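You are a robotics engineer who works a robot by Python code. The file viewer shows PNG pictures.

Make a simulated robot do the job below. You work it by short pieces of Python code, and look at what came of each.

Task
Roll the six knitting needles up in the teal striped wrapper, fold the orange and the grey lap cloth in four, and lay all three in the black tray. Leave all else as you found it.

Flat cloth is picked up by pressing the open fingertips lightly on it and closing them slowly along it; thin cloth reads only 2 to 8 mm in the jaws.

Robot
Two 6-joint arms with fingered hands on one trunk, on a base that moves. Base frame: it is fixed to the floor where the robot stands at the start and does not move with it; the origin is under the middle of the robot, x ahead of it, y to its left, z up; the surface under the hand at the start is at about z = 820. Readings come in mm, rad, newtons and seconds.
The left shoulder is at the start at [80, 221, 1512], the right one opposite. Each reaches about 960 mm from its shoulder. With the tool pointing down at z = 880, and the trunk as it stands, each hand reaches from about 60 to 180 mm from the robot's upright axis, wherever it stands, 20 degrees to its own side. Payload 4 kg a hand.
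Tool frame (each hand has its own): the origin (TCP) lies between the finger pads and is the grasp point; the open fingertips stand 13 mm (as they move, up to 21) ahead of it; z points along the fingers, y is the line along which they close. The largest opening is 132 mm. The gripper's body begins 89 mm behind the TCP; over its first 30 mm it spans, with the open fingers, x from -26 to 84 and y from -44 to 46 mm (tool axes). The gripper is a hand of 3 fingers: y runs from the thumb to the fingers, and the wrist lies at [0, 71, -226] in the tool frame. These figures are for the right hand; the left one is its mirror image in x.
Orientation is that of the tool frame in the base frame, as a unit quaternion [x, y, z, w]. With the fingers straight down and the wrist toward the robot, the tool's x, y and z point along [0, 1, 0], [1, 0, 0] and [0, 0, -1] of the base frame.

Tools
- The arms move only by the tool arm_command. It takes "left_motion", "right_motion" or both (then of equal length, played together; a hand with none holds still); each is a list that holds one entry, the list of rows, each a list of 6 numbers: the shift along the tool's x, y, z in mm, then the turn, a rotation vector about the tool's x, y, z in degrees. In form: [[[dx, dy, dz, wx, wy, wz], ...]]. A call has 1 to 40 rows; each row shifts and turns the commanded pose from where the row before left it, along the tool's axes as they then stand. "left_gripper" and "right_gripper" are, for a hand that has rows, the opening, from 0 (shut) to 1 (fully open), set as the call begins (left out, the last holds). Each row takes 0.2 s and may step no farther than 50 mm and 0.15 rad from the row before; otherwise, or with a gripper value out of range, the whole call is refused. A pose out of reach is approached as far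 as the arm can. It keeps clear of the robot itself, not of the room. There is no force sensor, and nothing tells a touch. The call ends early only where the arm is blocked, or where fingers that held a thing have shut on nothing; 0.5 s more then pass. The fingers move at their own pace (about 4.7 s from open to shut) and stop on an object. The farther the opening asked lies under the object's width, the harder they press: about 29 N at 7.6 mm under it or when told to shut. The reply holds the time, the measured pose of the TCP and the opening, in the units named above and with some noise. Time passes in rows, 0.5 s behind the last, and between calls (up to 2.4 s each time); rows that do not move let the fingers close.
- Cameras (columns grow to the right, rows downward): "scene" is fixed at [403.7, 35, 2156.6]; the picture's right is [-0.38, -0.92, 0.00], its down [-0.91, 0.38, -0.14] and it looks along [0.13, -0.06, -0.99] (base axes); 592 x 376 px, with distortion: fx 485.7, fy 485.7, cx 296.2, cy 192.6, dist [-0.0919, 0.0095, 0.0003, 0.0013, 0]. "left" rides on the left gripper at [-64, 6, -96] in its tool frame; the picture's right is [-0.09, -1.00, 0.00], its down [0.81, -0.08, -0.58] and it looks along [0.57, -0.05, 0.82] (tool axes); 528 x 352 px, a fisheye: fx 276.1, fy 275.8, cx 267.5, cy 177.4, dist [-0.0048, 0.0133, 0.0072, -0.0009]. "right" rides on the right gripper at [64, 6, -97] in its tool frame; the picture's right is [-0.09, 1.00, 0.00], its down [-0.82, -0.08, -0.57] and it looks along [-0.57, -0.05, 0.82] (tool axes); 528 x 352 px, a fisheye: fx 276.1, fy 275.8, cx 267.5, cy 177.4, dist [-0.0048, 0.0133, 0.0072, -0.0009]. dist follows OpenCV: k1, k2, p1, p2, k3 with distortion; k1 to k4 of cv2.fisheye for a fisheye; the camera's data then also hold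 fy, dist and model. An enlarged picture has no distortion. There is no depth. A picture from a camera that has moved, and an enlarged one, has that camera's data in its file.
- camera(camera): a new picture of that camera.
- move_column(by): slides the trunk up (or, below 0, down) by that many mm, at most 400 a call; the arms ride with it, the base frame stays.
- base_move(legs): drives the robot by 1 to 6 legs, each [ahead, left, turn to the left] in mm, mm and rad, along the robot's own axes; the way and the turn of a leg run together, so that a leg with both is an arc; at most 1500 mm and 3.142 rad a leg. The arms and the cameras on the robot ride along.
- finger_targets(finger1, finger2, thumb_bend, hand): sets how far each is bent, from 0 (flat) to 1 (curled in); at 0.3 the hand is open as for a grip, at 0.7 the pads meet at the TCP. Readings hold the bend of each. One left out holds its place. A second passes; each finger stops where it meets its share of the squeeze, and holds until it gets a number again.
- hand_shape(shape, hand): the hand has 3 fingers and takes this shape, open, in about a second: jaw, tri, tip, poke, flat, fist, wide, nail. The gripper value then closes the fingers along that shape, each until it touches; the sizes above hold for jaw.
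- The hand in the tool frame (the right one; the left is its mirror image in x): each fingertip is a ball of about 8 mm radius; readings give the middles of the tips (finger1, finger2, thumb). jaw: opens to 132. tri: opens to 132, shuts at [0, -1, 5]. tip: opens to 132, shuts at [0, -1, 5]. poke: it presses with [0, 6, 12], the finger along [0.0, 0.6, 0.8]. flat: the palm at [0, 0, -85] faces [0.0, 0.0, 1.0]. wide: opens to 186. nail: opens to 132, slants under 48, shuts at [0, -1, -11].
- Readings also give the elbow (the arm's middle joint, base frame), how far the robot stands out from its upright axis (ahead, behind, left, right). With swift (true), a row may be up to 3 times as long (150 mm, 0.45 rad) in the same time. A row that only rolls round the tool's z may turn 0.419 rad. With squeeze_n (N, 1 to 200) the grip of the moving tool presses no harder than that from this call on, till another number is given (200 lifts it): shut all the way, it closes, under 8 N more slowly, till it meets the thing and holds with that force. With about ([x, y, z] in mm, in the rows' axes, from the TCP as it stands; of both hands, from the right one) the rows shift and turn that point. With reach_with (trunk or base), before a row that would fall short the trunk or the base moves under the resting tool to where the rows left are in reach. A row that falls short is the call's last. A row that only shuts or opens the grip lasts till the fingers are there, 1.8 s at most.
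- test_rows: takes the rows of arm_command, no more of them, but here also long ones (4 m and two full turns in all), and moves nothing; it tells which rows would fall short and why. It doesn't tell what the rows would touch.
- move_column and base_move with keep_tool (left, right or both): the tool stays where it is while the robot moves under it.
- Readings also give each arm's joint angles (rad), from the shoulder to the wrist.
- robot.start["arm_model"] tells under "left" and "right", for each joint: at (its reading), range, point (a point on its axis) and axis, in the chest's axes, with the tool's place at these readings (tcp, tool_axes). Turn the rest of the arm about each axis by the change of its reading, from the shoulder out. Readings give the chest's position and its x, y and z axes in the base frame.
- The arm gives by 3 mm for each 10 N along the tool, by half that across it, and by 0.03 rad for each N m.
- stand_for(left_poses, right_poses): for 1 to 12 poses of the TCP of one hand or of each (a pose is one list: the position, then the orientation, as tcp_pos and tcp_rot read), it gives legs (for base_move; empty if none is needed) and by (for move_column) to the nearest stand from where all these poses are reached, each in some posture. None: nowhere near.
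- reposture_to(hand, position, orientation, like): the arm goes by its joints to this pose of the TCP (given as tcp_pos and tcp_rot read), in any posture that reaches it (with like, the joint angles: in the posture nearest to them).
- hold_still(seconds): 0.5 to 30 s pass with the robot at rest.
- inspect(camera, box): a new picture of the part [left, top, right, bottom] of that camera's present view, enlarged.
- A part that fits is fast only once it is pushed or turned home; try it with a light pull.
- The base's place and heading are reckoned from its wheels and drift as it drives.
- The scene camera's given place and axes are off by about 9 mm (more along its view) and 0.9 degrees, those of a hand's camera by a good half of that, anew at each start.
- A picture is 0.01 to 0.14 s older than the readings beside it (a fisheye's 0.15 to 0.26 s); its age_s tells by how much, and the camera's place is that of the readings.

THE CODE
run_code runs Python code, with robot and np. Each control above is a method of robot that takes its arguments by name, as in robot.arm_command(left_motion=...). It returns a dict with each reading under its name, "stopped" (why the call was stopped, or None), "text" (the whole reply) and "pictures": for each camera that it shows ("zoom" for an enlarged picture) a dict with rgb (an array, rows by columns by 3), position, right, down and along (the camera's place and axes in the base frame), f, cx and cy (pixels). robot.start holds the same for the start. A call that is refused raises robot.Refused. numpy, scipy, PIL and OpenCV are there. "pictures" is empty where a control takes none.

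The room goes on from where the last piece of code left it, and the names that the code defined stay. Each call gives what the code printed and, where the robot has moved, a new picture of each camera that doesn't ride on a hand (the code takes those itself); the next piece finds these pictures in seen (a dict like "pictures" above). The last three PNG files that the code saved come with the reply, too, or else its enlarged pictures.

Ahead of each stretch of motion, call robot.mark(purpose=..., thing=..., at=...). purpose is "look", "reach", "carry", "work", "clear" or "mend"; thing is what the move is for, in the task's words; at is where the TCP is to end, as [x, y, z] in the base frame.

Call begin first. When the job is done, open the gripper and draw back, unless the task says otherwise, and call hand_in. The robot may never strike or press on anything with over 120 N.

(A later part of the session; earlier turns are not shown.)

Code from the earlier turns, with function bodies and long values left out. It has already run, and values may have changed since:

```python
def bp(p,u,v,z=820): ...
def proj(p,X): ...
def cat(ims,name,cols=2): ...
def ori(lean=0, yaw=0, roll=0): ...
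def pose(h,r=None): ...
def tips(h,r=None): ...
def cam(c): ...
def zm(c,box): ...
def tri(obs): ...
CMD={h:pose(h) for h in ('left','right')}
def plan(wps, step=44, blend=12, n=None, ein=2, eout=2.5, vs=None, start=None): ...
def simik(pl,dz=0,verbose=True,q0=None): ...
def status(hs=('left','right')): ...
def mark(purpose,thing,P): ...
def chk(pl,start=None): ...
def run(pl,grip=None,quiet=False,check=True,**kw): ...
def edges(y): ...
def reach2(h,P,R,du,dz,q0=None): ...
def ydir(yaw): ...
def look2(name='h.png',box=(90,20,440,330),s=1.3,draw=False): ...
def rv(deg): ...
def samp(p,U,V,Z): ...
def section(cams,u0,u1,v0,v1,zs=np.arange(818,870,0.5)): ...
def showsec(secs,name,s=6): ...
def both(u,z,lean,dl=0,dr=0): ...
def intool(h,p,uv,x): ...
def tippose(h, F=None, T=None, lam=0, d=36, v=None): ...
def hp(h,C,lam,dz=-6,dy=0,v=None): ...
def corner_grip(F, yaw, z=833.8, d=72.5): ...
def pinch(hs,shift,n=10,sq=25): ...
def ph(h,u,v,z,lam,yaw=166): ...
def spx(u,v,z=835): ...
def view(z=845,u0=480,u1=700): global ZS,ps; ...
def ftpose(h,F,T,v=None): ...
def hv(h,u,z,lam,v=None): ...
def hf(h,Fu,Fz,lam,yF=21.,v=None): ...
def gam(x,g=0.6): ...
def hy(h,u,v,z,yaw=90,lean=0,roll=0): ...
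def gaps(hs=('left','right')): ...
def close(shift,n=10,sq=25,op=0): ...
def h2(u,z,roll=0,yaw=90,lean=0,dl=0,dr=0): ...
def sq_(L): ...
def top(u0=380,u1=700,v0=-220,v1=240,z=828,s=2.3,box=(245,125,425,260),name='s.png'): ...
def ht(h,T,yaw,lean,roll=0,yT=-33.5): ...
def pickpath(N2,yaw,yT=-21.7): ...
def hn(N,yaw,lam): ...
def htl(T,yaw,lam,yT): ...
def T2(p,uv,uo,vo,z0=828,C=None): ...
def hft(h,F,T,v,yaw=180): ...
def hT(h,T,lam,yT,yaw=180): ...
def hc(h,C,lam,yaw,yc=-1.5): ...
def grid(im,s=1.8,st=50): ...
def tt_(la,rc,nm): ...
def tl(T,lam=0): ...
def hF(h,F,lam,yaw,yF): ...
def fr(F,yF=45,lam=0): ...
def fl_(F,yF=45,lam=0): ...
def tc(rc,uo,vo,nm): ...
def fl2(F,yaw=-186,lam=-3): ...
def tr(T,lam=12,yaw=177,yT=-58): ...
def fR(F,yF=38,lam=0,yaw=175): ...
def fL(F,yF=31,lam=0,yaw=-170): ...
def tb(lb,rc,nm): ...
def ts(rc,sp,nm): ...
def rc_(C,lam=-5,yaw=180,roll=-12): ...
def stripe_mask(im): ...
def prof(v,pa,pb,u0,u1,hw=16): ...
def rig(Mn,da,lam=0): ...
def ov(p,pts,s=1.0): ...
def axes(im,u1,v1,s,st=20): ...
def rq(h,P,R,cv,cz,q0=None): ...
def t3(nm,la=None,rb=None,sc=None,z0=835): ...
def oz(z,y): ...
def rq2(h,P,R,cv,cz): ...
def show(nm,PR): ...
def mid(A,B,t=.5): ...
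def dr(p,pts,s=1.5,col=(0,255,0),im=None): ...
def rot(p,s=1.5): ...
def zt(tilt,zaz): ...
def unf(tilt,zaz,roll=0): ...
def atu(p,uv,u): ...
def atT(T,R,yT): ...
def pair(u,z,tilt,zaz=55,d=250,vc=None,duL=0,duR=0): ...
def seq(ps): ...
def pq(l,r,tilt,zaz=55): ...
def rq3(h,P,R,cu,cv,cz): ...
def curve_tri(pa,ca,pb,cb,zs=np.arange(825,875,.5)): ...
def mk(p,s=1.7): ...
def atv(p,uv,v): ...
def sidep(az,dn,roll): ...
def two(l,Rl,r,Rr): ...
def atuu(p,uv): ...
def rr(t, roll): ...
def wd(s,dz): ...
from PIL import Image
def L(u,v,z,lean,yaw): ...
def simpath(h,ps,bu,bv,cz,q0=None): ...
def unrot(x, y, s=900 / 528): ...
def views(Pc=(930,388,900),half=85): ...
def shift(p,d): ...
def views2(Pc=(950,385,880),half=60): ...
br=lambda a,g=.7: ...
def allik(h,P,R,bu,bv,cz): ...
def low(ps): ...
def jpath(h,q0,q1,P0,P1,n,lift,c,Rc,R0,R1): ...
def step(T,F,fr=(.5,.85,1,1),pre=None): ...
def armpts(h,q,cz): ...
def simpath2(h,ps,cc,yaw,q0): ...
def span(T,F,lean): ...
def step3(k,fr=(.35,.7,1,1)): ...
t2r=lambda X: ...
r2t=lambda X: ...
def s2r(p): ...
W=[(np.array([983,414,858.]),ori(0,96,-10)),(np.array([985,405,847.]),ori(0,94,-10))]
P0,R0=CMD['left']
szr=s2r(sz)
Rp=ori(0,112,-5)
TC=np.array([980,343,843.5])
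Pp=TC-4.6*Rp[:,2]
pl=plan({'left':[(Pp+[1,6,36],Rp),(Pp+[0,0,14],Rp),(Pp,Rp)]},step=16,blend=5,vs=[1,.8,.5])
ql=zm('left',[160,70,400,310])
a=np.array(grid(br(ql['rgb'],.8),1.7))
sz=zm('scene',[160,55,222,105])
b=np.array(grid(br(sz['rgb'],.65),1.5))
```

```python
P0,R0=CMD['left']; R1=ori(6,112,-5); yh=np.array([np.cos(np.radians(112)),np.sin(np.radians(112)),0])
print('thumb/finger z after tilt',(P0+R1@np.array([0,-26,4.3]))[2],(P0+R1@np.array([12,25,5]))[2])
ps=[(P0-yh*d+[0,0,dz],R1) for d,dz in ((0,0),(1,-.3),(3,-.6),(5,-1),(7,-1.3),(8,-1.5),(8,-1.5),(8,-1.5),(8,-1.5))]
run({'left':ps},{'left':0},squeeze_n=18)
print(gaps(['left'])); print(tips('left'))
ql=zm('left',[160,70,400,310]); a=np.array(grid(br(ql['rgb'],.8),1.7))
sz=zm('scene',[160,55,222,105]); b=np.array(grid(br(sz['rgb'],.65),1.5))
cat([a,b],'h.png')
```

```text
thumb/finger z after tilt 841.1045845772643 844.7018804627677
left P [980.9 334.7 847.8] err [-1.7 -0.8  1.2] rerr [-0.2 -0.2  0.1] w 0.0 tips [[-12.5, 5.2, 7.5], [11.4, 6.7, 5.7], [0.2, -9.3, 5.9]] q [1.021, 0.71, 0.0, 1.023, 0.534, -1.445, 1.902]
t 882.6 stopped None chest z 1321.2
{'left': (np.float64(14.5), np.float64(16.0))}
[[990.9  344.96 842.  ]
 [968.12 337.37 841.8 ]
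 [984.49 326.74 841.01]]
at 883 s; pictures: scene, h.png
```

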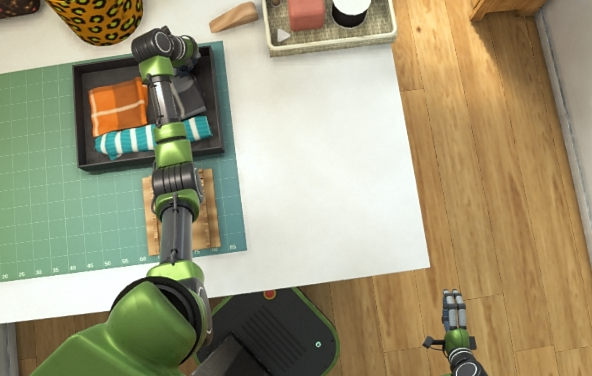

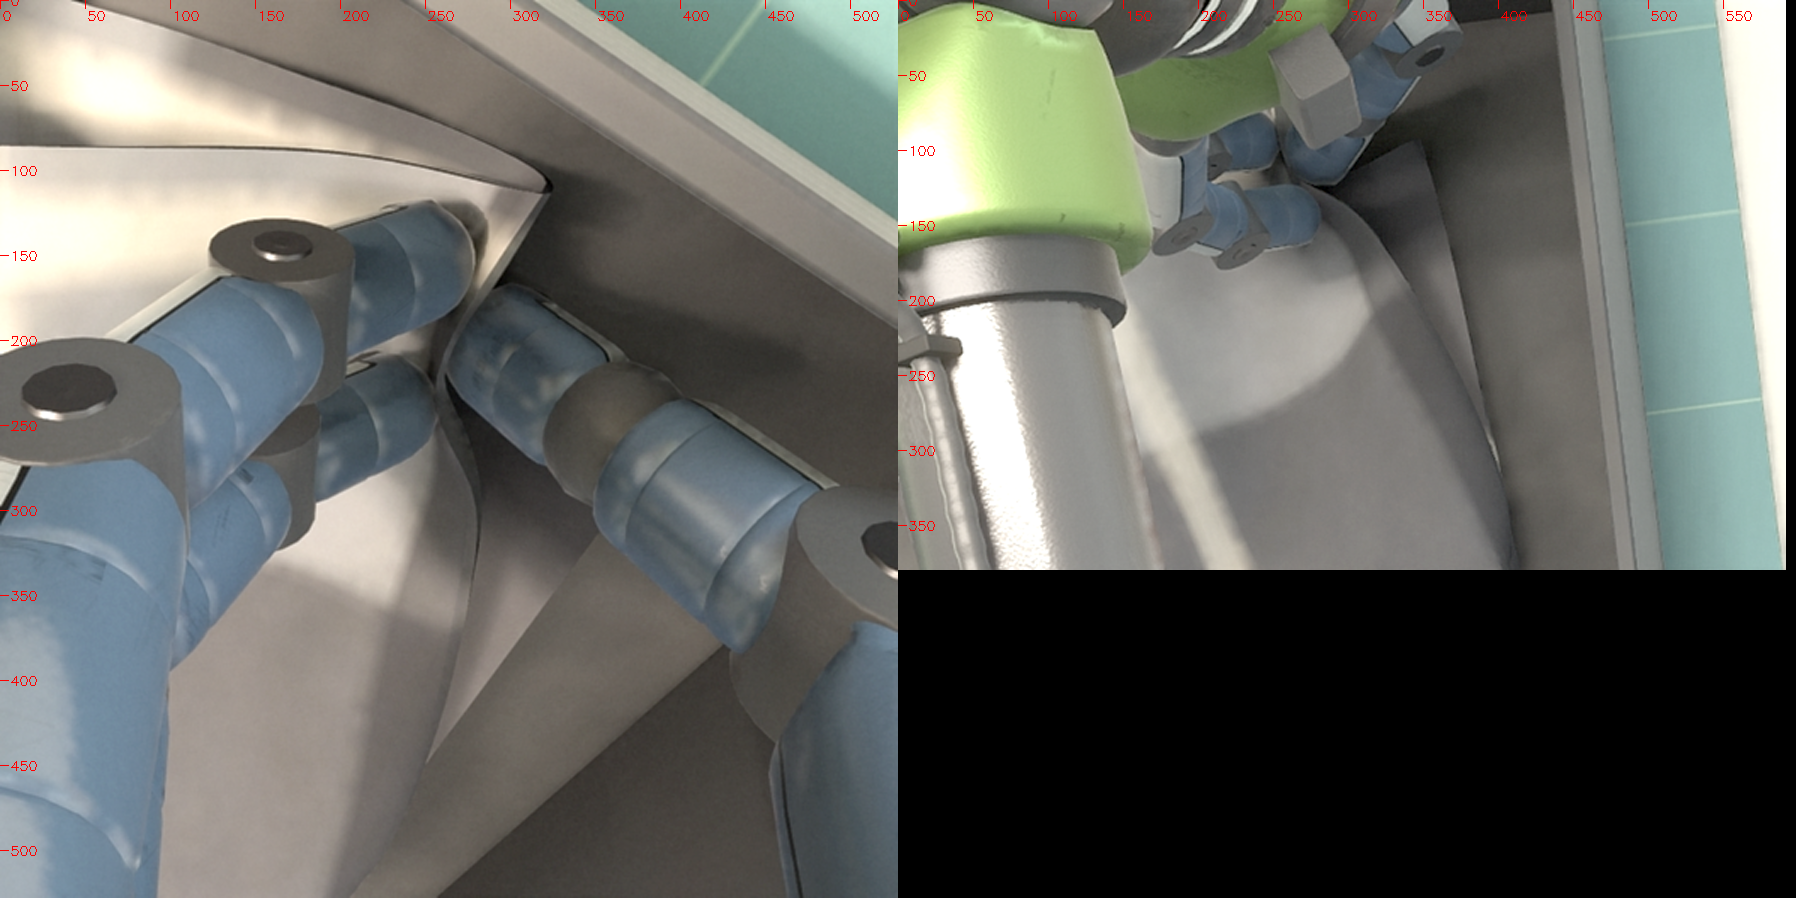

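```python
status()
sz=zm('scene',[135,55,222,125]); Image.fromarray(np.array(grid(br(sz['rgb'],.65),2.5))).save('s.png')
lp=cam('left'); Image.fromarray(np.array(grid(br(lp['rgb'],.65),2))).save('h.png') if False else Image.fromarray(lp['rgb']).resize((1056,704)).save('h.png')
import inspect as _i
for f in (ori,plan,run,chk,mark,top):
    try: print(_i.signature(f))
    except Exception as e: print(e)
print(pose('left'),CMD['left'],tips('left'))
```

```text
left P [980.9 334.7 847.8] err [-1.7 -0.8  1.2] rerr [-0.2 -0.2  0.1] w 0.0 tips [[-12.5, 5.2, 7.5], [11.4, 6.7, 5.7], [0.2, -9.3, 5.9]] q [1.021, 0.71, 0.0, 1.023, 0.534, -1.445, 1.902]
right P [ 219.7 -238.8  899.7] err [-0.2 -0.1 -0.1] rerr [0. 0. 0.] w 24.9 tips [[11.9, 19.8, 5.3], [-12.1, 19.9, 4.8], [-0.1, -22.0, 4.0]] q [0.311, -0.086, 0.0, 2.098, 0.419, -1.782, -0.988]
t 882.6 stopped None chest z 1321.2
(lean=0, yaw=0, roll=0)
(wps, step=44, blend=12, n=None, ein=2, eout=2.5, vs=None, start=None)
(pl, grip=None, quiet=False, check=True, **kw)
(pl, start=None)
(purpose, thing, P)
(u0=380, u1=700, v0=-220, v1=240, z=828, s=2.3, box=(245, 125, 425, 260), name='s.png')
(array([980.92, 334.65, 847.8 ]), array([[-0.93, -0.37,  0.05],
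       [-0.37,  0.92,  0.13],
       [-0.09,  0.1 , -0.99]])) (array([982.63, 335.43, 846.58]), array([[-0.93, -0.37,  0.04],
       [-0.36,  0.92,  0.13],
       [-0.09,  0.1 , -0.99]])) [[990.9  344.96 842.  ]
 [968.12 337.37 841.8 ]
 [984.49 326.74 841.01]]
at 883 s; pictures: s.png, h.png
```

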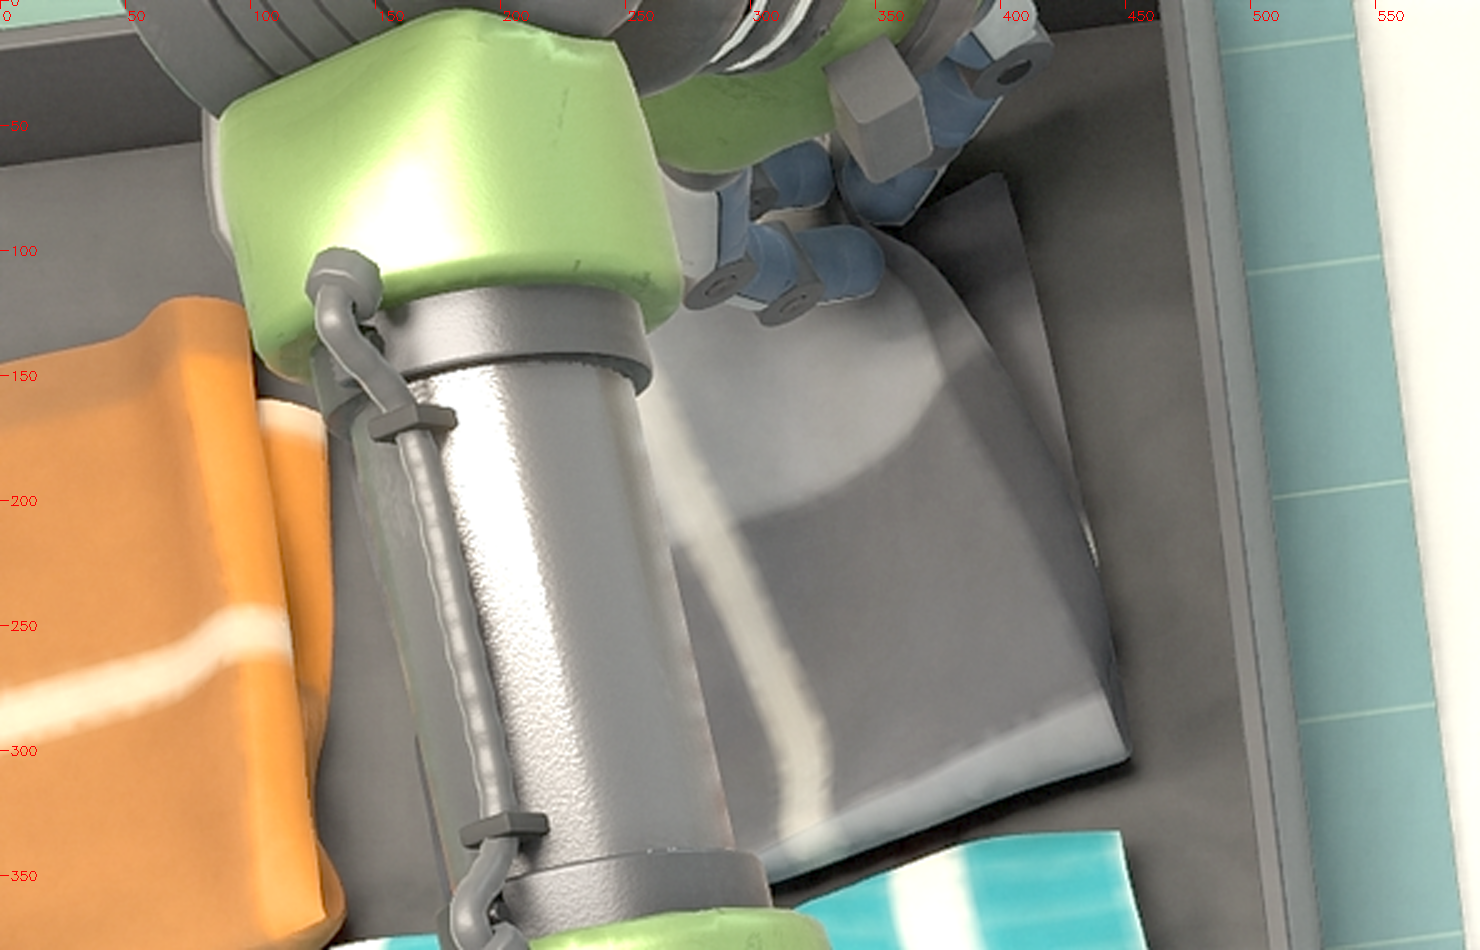

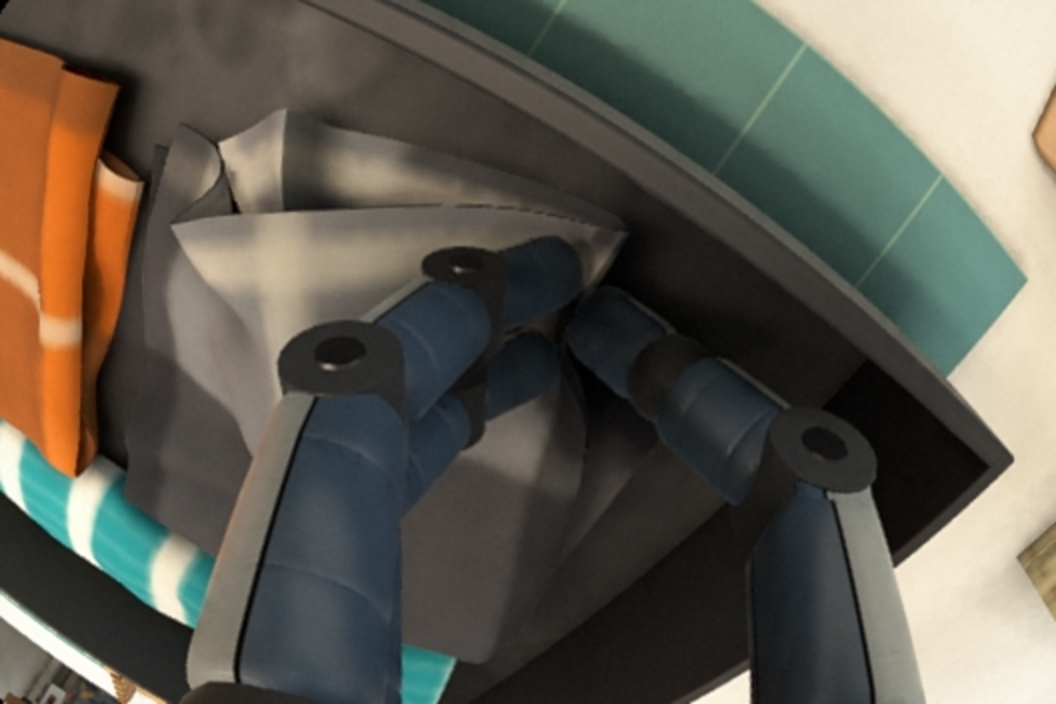

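```python
P1=np.array([981.,306.,851.]); R1=ori(6,96,-5)
pl=plan({'left':[(np.array([982.,326.,857.]),ori(6,107,-5)),(np.array([981.,312.,857.]),ori(6,99,-5)),(P1,R1)]},step=9,blend=5)
print(chk(pl))
mark('mend','grey lap cloth',P1)
run(pl)
status(); print(gaps(['left']))
sz=zm('scene',[135,55,222,125]); Image.fromarray(np.array(grid(br(sz['rgb'],.65),2.5))).save('s.png')
lp=cam('left'); Image.fromarray(br(lp['rgb'],.8) if isinstance(br(lp['rgb'],.8),np.ndarray) else np.array(br(lp['rgb'],.8))).resize((1056,704)).save('h.png')
```

```text
True
left P [979.5 305.9 851.4] err [-1.5 -0.1  0.4] rerr [-0.5 -0.   0.1] w 0.0 tips [[-11.9, 3.4, 7.9], [11.5, 5.7, 5.0], [-0.1, -7.7, 5.3]] q [0.99, 0.749, 0.0, 0.963, 0.59, -1.56, 1.684]
t 885.7 stopped None chest z 1321.2
left P [979.5 305.9 851.4] err [-1.5 -0.1  0.4] rerr [-0.5 -0.   0.1] w 0.0 tips [[-11.9, 3.4, 7.9], [11.5, 5.7, 5.0], [-0.1, -7.7, 5.3]] q [0.99, 0.749, 0.0, 0.963, 0.59, -1.56, 1.684]
right P [ 220.2 -238.6  899.7] err [ 0.3  0.2 -0.1] rerr [0. 0. 0.] w 24.9 tips [[11.9, 19.8, 5.3], [-12.1, 19.9, 4.8], [-0.1, -22.0, 4.0]] q [0.311, -0.086, 0.0, 2.098, 0.419, -1.782, -0.988]
t 885.7 stopped None chest z 1321.2
{'left': (np.float64(11.1), np.float64(13.4))}
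at 886 s; pictures: scene, s.png, h.png
```

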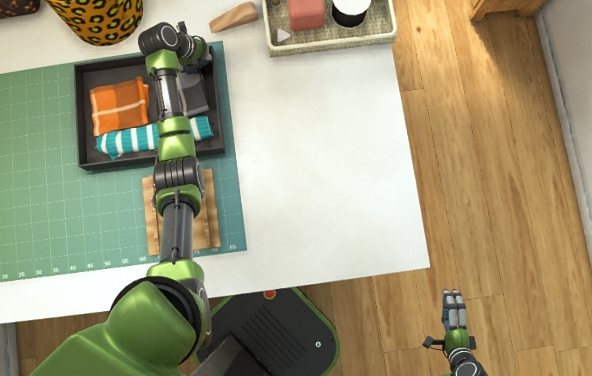

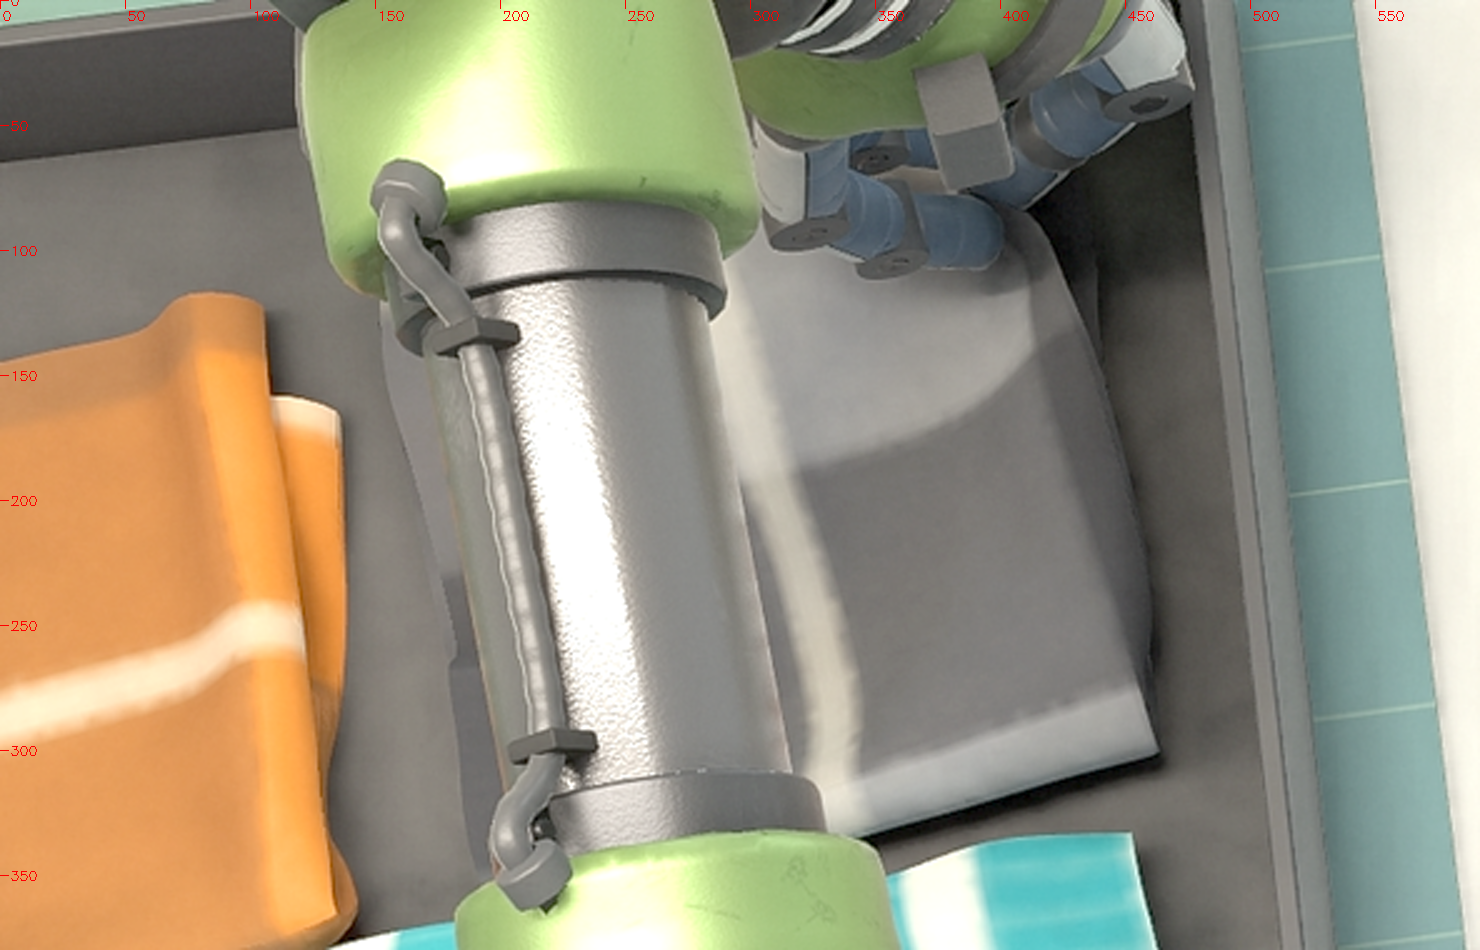

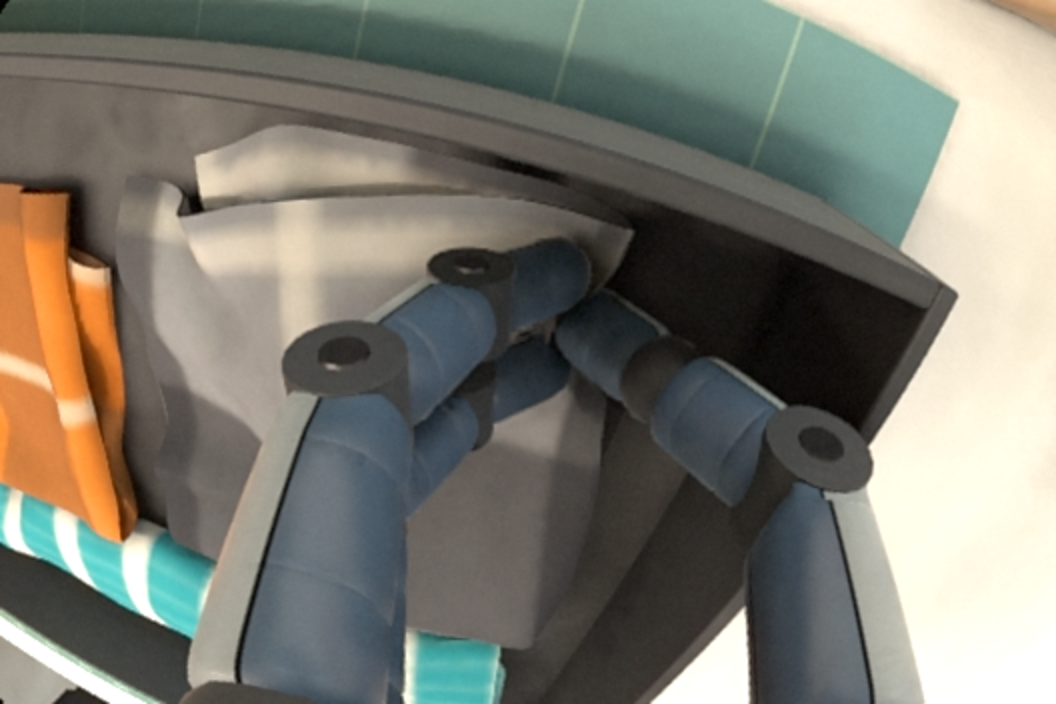

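```python
z1=zm('left',[30,40,210,200])
Image.fromarray(np.array(grid(br(z1['rgb'],.75),2.2))).save('h.png')
print(z1['rgb'].shape)
lp=cam('left')
for nm,px,zs in [('K',(118/2,235/2),(836,845)),('K2',(128/2,178/2),(832,838)),('Kin',(196/2,157/2),(834,840)),('fin',(282/2,125/2),(836,850)),('tip',(632/2,231/2),(845,855)),('kink',(180/2,218/2),(845,856))]:
    print(nm,[np.round(bp(lp,px,z)) if True else 0 for z in zs] if False else '')
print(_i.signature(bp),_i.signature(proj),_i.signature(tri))
```

```text
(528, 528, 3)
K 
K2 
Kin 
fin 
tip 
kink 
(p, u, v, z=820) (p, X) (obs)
at 886 s; pictures: h.png
```

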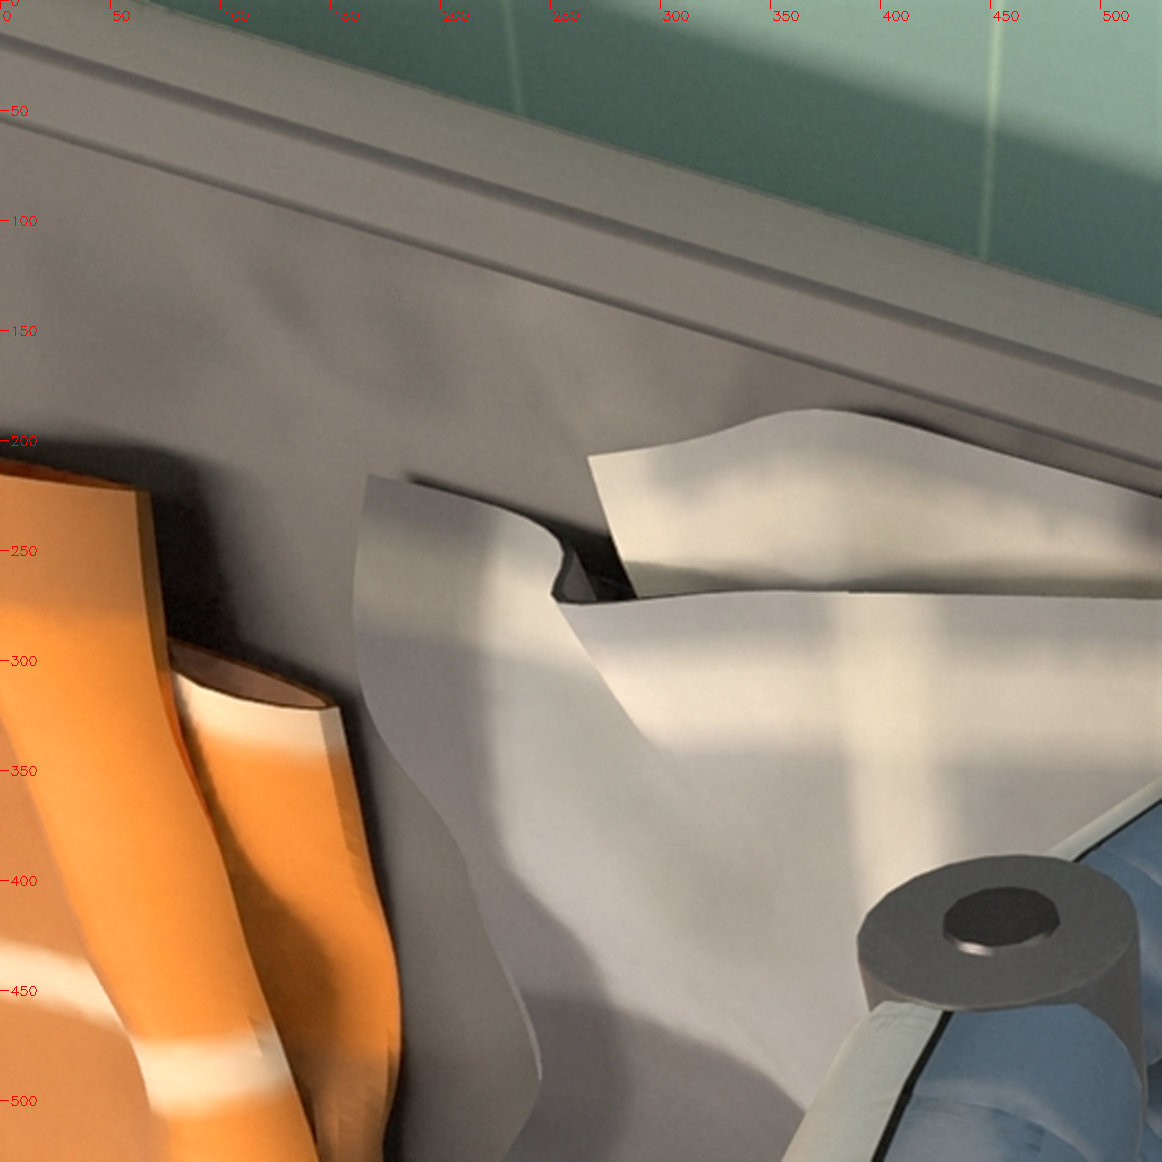

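```python
for nm,px,zs in [('K',(168,216),(830,836,842)),('Kin',(268,207),(832,838,845)),('fin',(370,186),(836,845,852)),('kink',(251,271),(838,845,852)),('kinktop',(255,245),(836,842,848)),('edge',(245,490),(830,836,842))]:
    print(nm,[np.round(bp(z1,px[0],px[1],z)).tolist() for z in zs])
for nm,px,zs in [('tip',(316,115.5),(845,850,855))]:
    print(nm,[np.round(bp(lp,px[0],px[1],z)).tolist() for z in zs])
sz=zm('scene',[135,55,222,125]); sr=s2r(sz)
for nm,px,zs in [('C',(463,301),(830,838,845)),('leftedge',(152,130),(830,838)),('l2',(182,262),(830,838)),('l3',(196,346),(830,838)),('rightedge',(438,110),(830,838))]:
    print(nm,[np.round(bp(sr,px[0],px[1],z)).tolist() for z in zs])
```

```text
K [[990.0, 440.0, 830.0], [992.0, 434.0, 836.0], [994.0, 428.0, 842.0]]
Kin [[999.0, 411.0, 832.0], [1000.0, 406.0, 838.0], [1002.0, 401.0, 845.0]]
fin [[1010.0, 382.0, 836.0], [1011.0, 377.0, 845.0], [1013.0, 373.0, 852.0]]
kink [[984.0, 414.0, 838.0], [986.0, 408.0, 845.0], [989.0, 402.0, 852.0]]
kinktop [[990.0, 413.0, 836.0], [992.0, 408.0, 842.0], [994.0, 403.0, 848.0]]
edge [[899.0, 438.0, 830.0], [906.0, 432.0, 836.0], [912.0, 426.0, 842.0]]
tip [[1003.0, 298.0, 845.0], [1004.0, 299.0, 850.0], [1005.0, 300.0, 855.0]]
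C [[853.0, 288.0, 830.0], [850.0, 287.0, 838.0], [847.0, 286.0, 845.0]]
leftedge [[978.0, 440.0, 830.0], [975.0, 438.0, 838.0]]
l2 [[901.0, 434.0, 830.0], [898.0, 432.0, 838.0]]
l3 [[853.0, 433.0, 830.0], [850.0, 431.0, 838.0]]
rightedge [[962.0, 285.0, 830.0], [959.0, 284.0, 838.0]]
at 886 s; pictures: 1717_zoom.png
```

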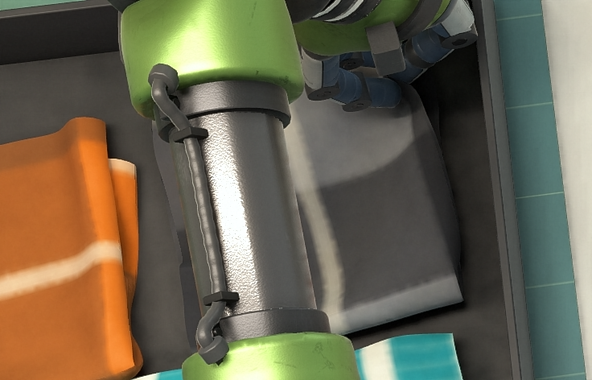

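```python
P2=np.array([972.,322.,935.])
mark('clear','grey lap cloth',P2)
R1=ori(6,96,-5)
pl=plan({'left':[(np.array([980.,313.,851.]),R1)]},n=5)
run(pl,{'left':20},squeeze_n=18)
print(gaps(['left']))
lp=cam('left'); Image.fromarray(np.array(br(lp['rgb'],.8))).resize((1056,704)).save('h0.png')
pl=plan({'left':[(np.array([979.,316.,880.]),R1),(P2,R1)]},step=22,blend=8)
print(chk(pl))
run(pl)
sz=zm('scene',[135,55,222,125]); Image.fromarray(np.array(grid(br(sz['rgb'],.65),2.5))).save('s.png')
lp=cam('left'); Image.fromarray(np.array(br(lp['rgb'],.8))).resize((1056,704)).save('h.png')
```

```text
left P [978.6 311.3 850.5] err [-1.4 -1.7 -0.5] rerr [-0.2  0.1  0.1] w 20.1 tips [[-11.5, 17.6, 5.0], [12.1, 18.0, 4.9], [-0.2, -20.5, 3.8]] q [0.997, 0.745, 0.0, 0.969, 0.586, -1.567, 1.677]
t 887.6 stopped None chest z 1321.2
{'left': (np.float64(38.1), np.float64(38.5))}
True
left P [969.7 320.9 933.8] err [-2.3 -1.1 -1.2] rerr [-0.2 -0.1  0.1] w 20.7 tips [[-11.5, 17.6, 5.0], [12.1, 18.0, 4.9], [0.0, -18.0, 3.5]] q [1.012, 0.759, 0.0, 1.192, 0.602, -1.768, 1.798]
t 889.5 stopped None chest z 1321.2
at 890 s; pictures: scene, h0.png, s.png, h.png
```

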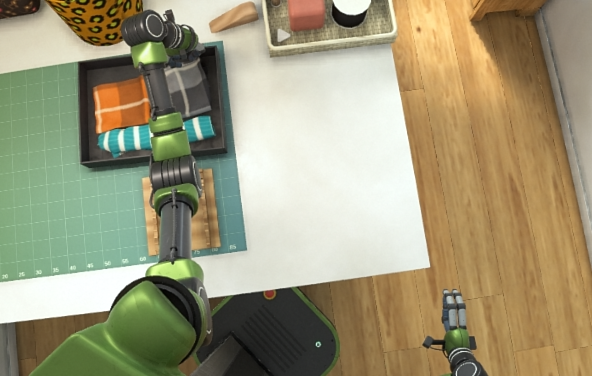

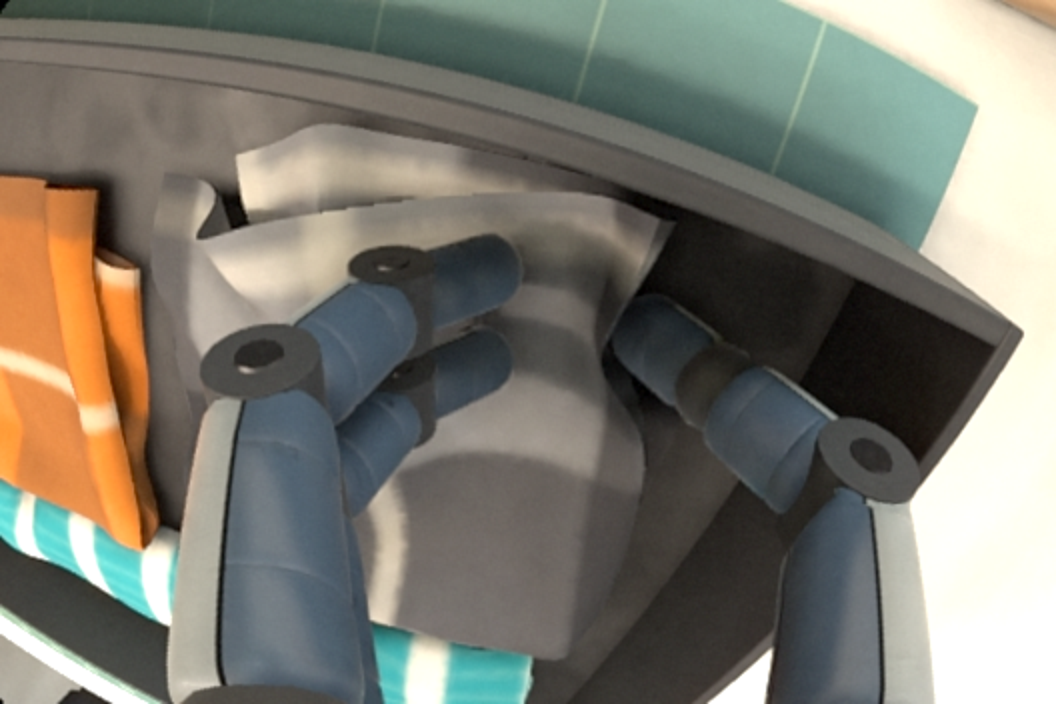

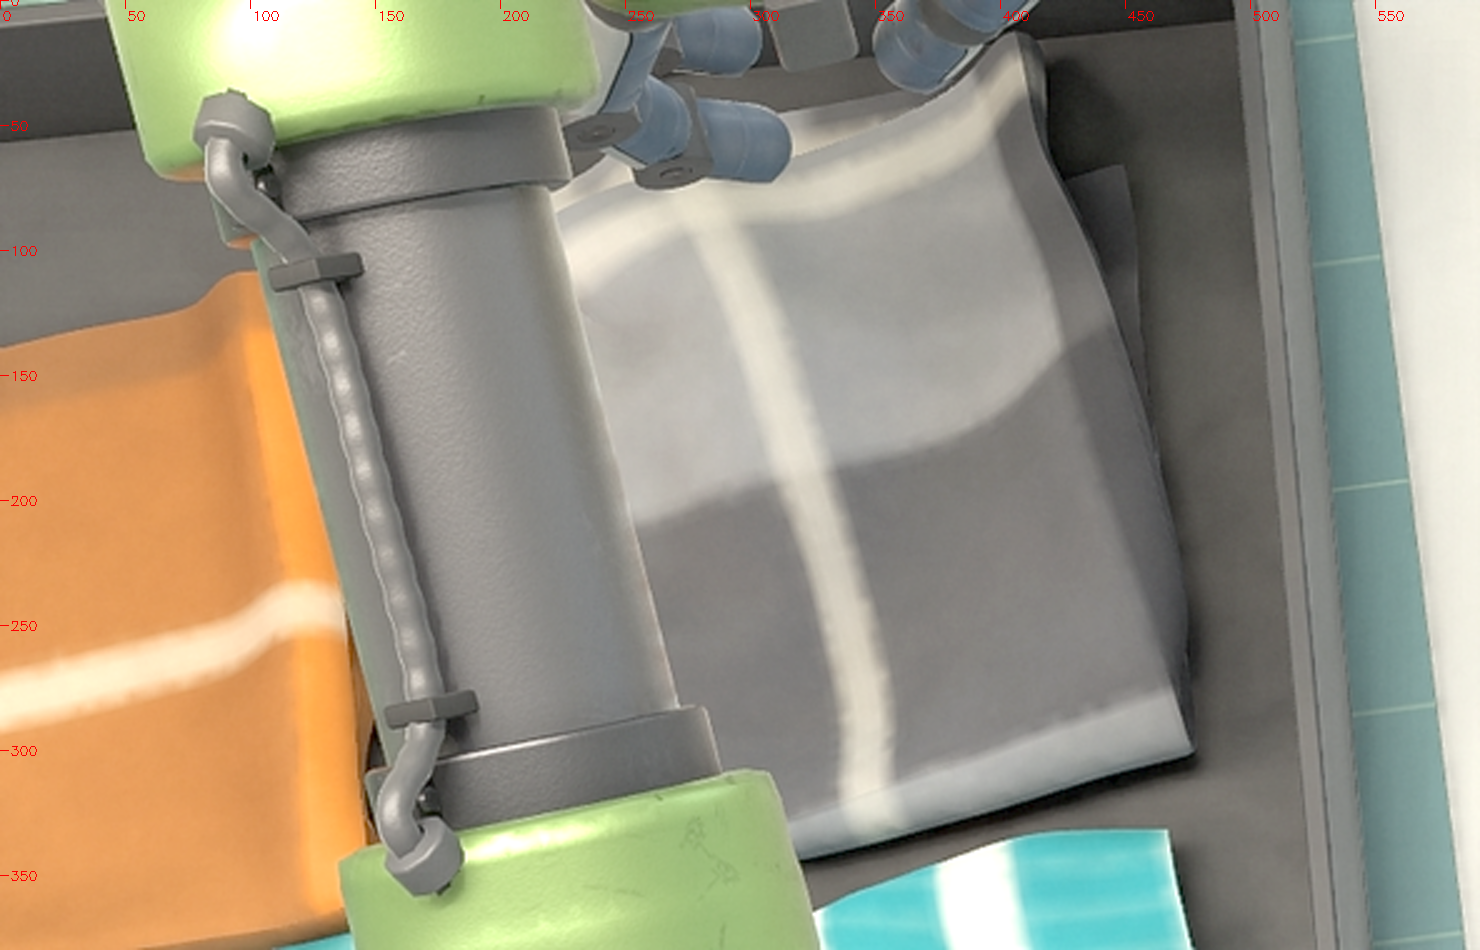

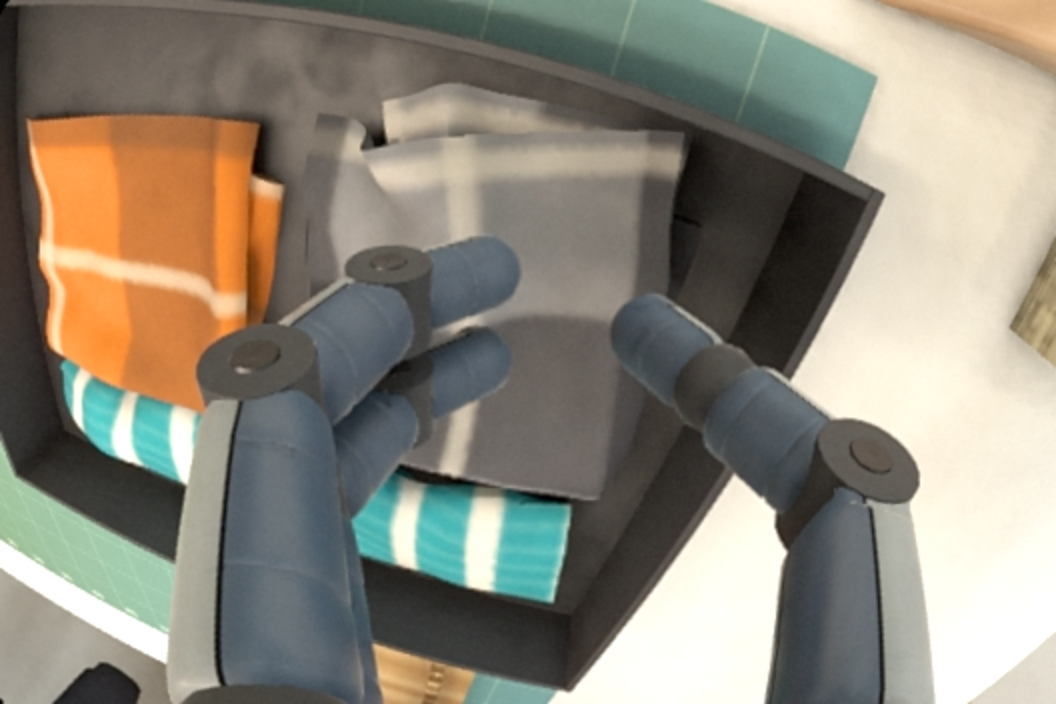

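```python
s0=robot.start['pictures']['scene']['rgb']; s1=cam('scene')['rgb']
a=Image.fromarray(s0).crop((55,35,245,185)).resize((950,750),Image.BICUBIC); b=Image.fromarray(s1).crop((55,35,245,185)).resize((950,750),Image.BICUBIC)
w=Image.new('RGB',(1900,750)); w.paste(a,(0,0)); w.paste(b,(950,0)); w.save('s.png')
z1=zm('left',[130,20,380,200])
Image.fromarray(np.array(grid(br(z1['rgb'],.75),2.2))).save('h.png')
top(700,1040,280,710,882,2.4,box=(55,35,245,185),name='t.png')
```

```text
at 890 s; pictures: s.png, h.png, t.png
```

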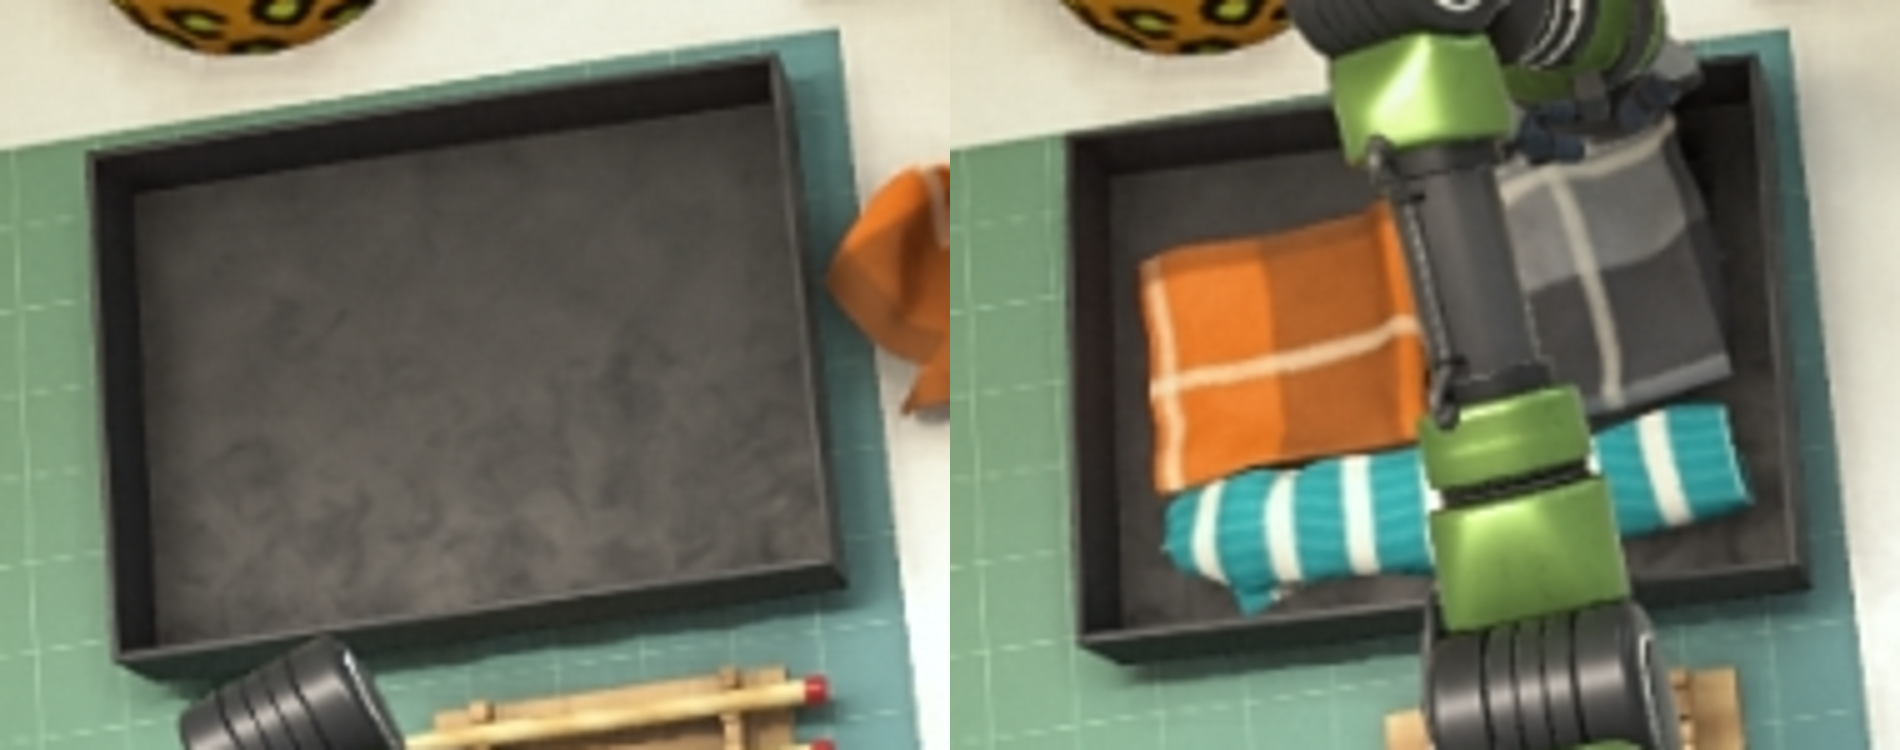

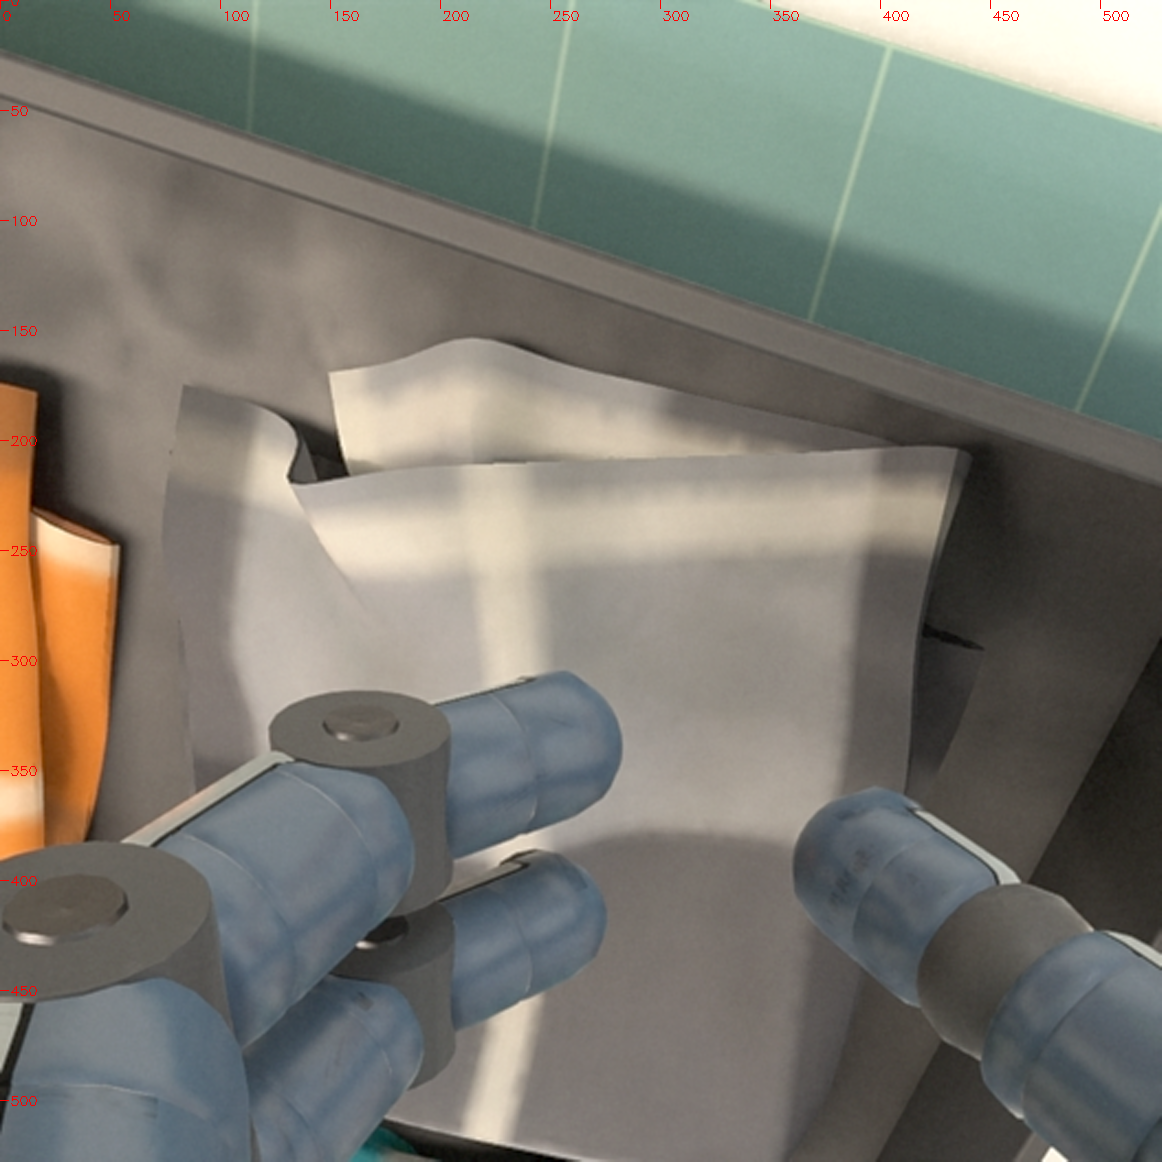

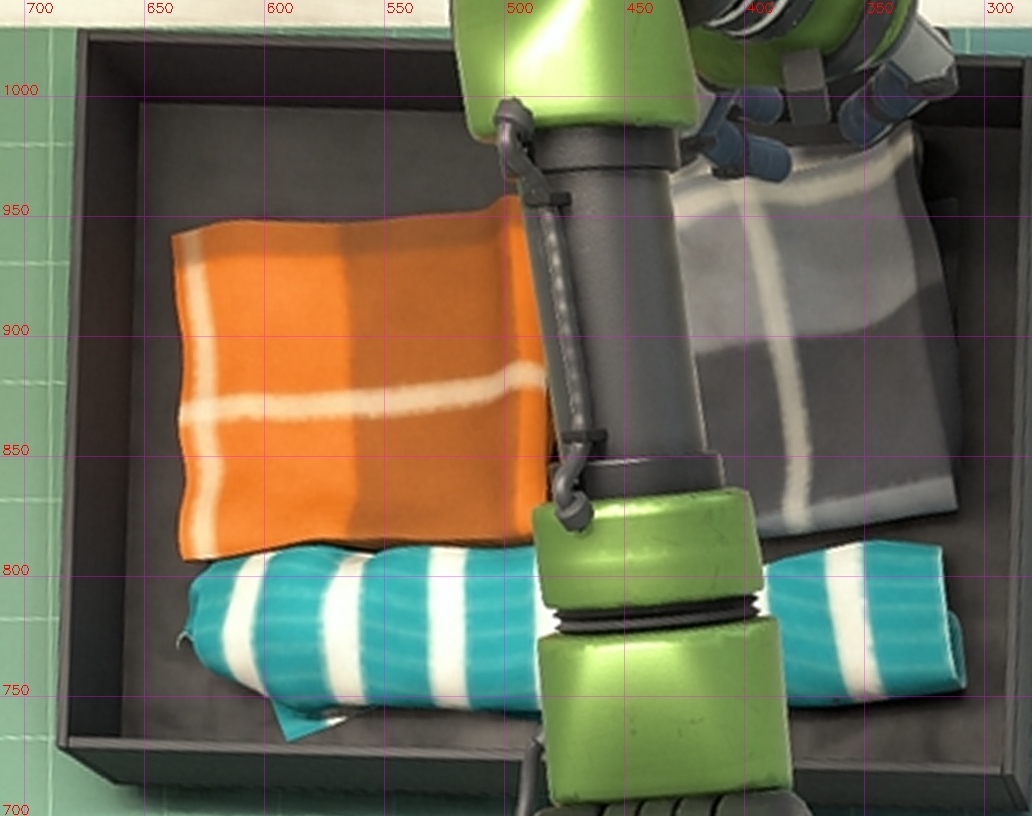

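```python
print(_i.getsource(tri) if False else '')
sz=zm('scene',[135,55,222,125]); sr=s2r(sz)
z1=zm('left',[130,20,380,200])
def T(o):
    try: return tri(o)
    except Exception as e: return e
print('loop tip',T([(sr,407,13),(z1,437,205)]))
print('lower fold corner',T([(sr,450,66),(z1,446,294)]))
print('stripe crossing',T([(sr,279,84),(z1,224,237)]))
z2=zm('left',[200,150,380,320])
Image.fromarray(np.array(grid(br(z2['rgb'],.75),2.))).save('h.png')
Image.fromarray(np.array(grid(br(sz['rgb'],.65),2.5))).save('s.png')
for nm,px,zs in [('K',(84,175),(830,836,842)),('Kin',(150,169),(832,838,845)),('fin',(215,153),(836,845,852)),('kink',(131,219),(838,845,852))]:
    print(nm,[np.round(bp(z1,px[0],px[1],z)).tolist() for z in zs])
```

```text
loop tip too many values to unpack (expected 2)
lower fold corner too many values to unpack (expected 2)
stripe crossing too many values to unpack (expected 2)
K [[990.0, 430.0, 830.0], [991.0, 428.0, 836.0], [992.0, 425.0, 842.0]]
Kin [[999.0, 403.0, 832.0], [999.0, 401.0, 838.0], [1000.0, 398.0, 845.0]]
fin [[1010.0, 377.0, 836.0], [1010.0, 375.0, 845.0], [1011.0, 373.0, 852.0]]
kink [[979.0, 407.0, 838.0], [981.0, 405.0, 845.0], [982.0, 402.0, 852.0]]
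at 890 s; pictures: h.png, s.png
```

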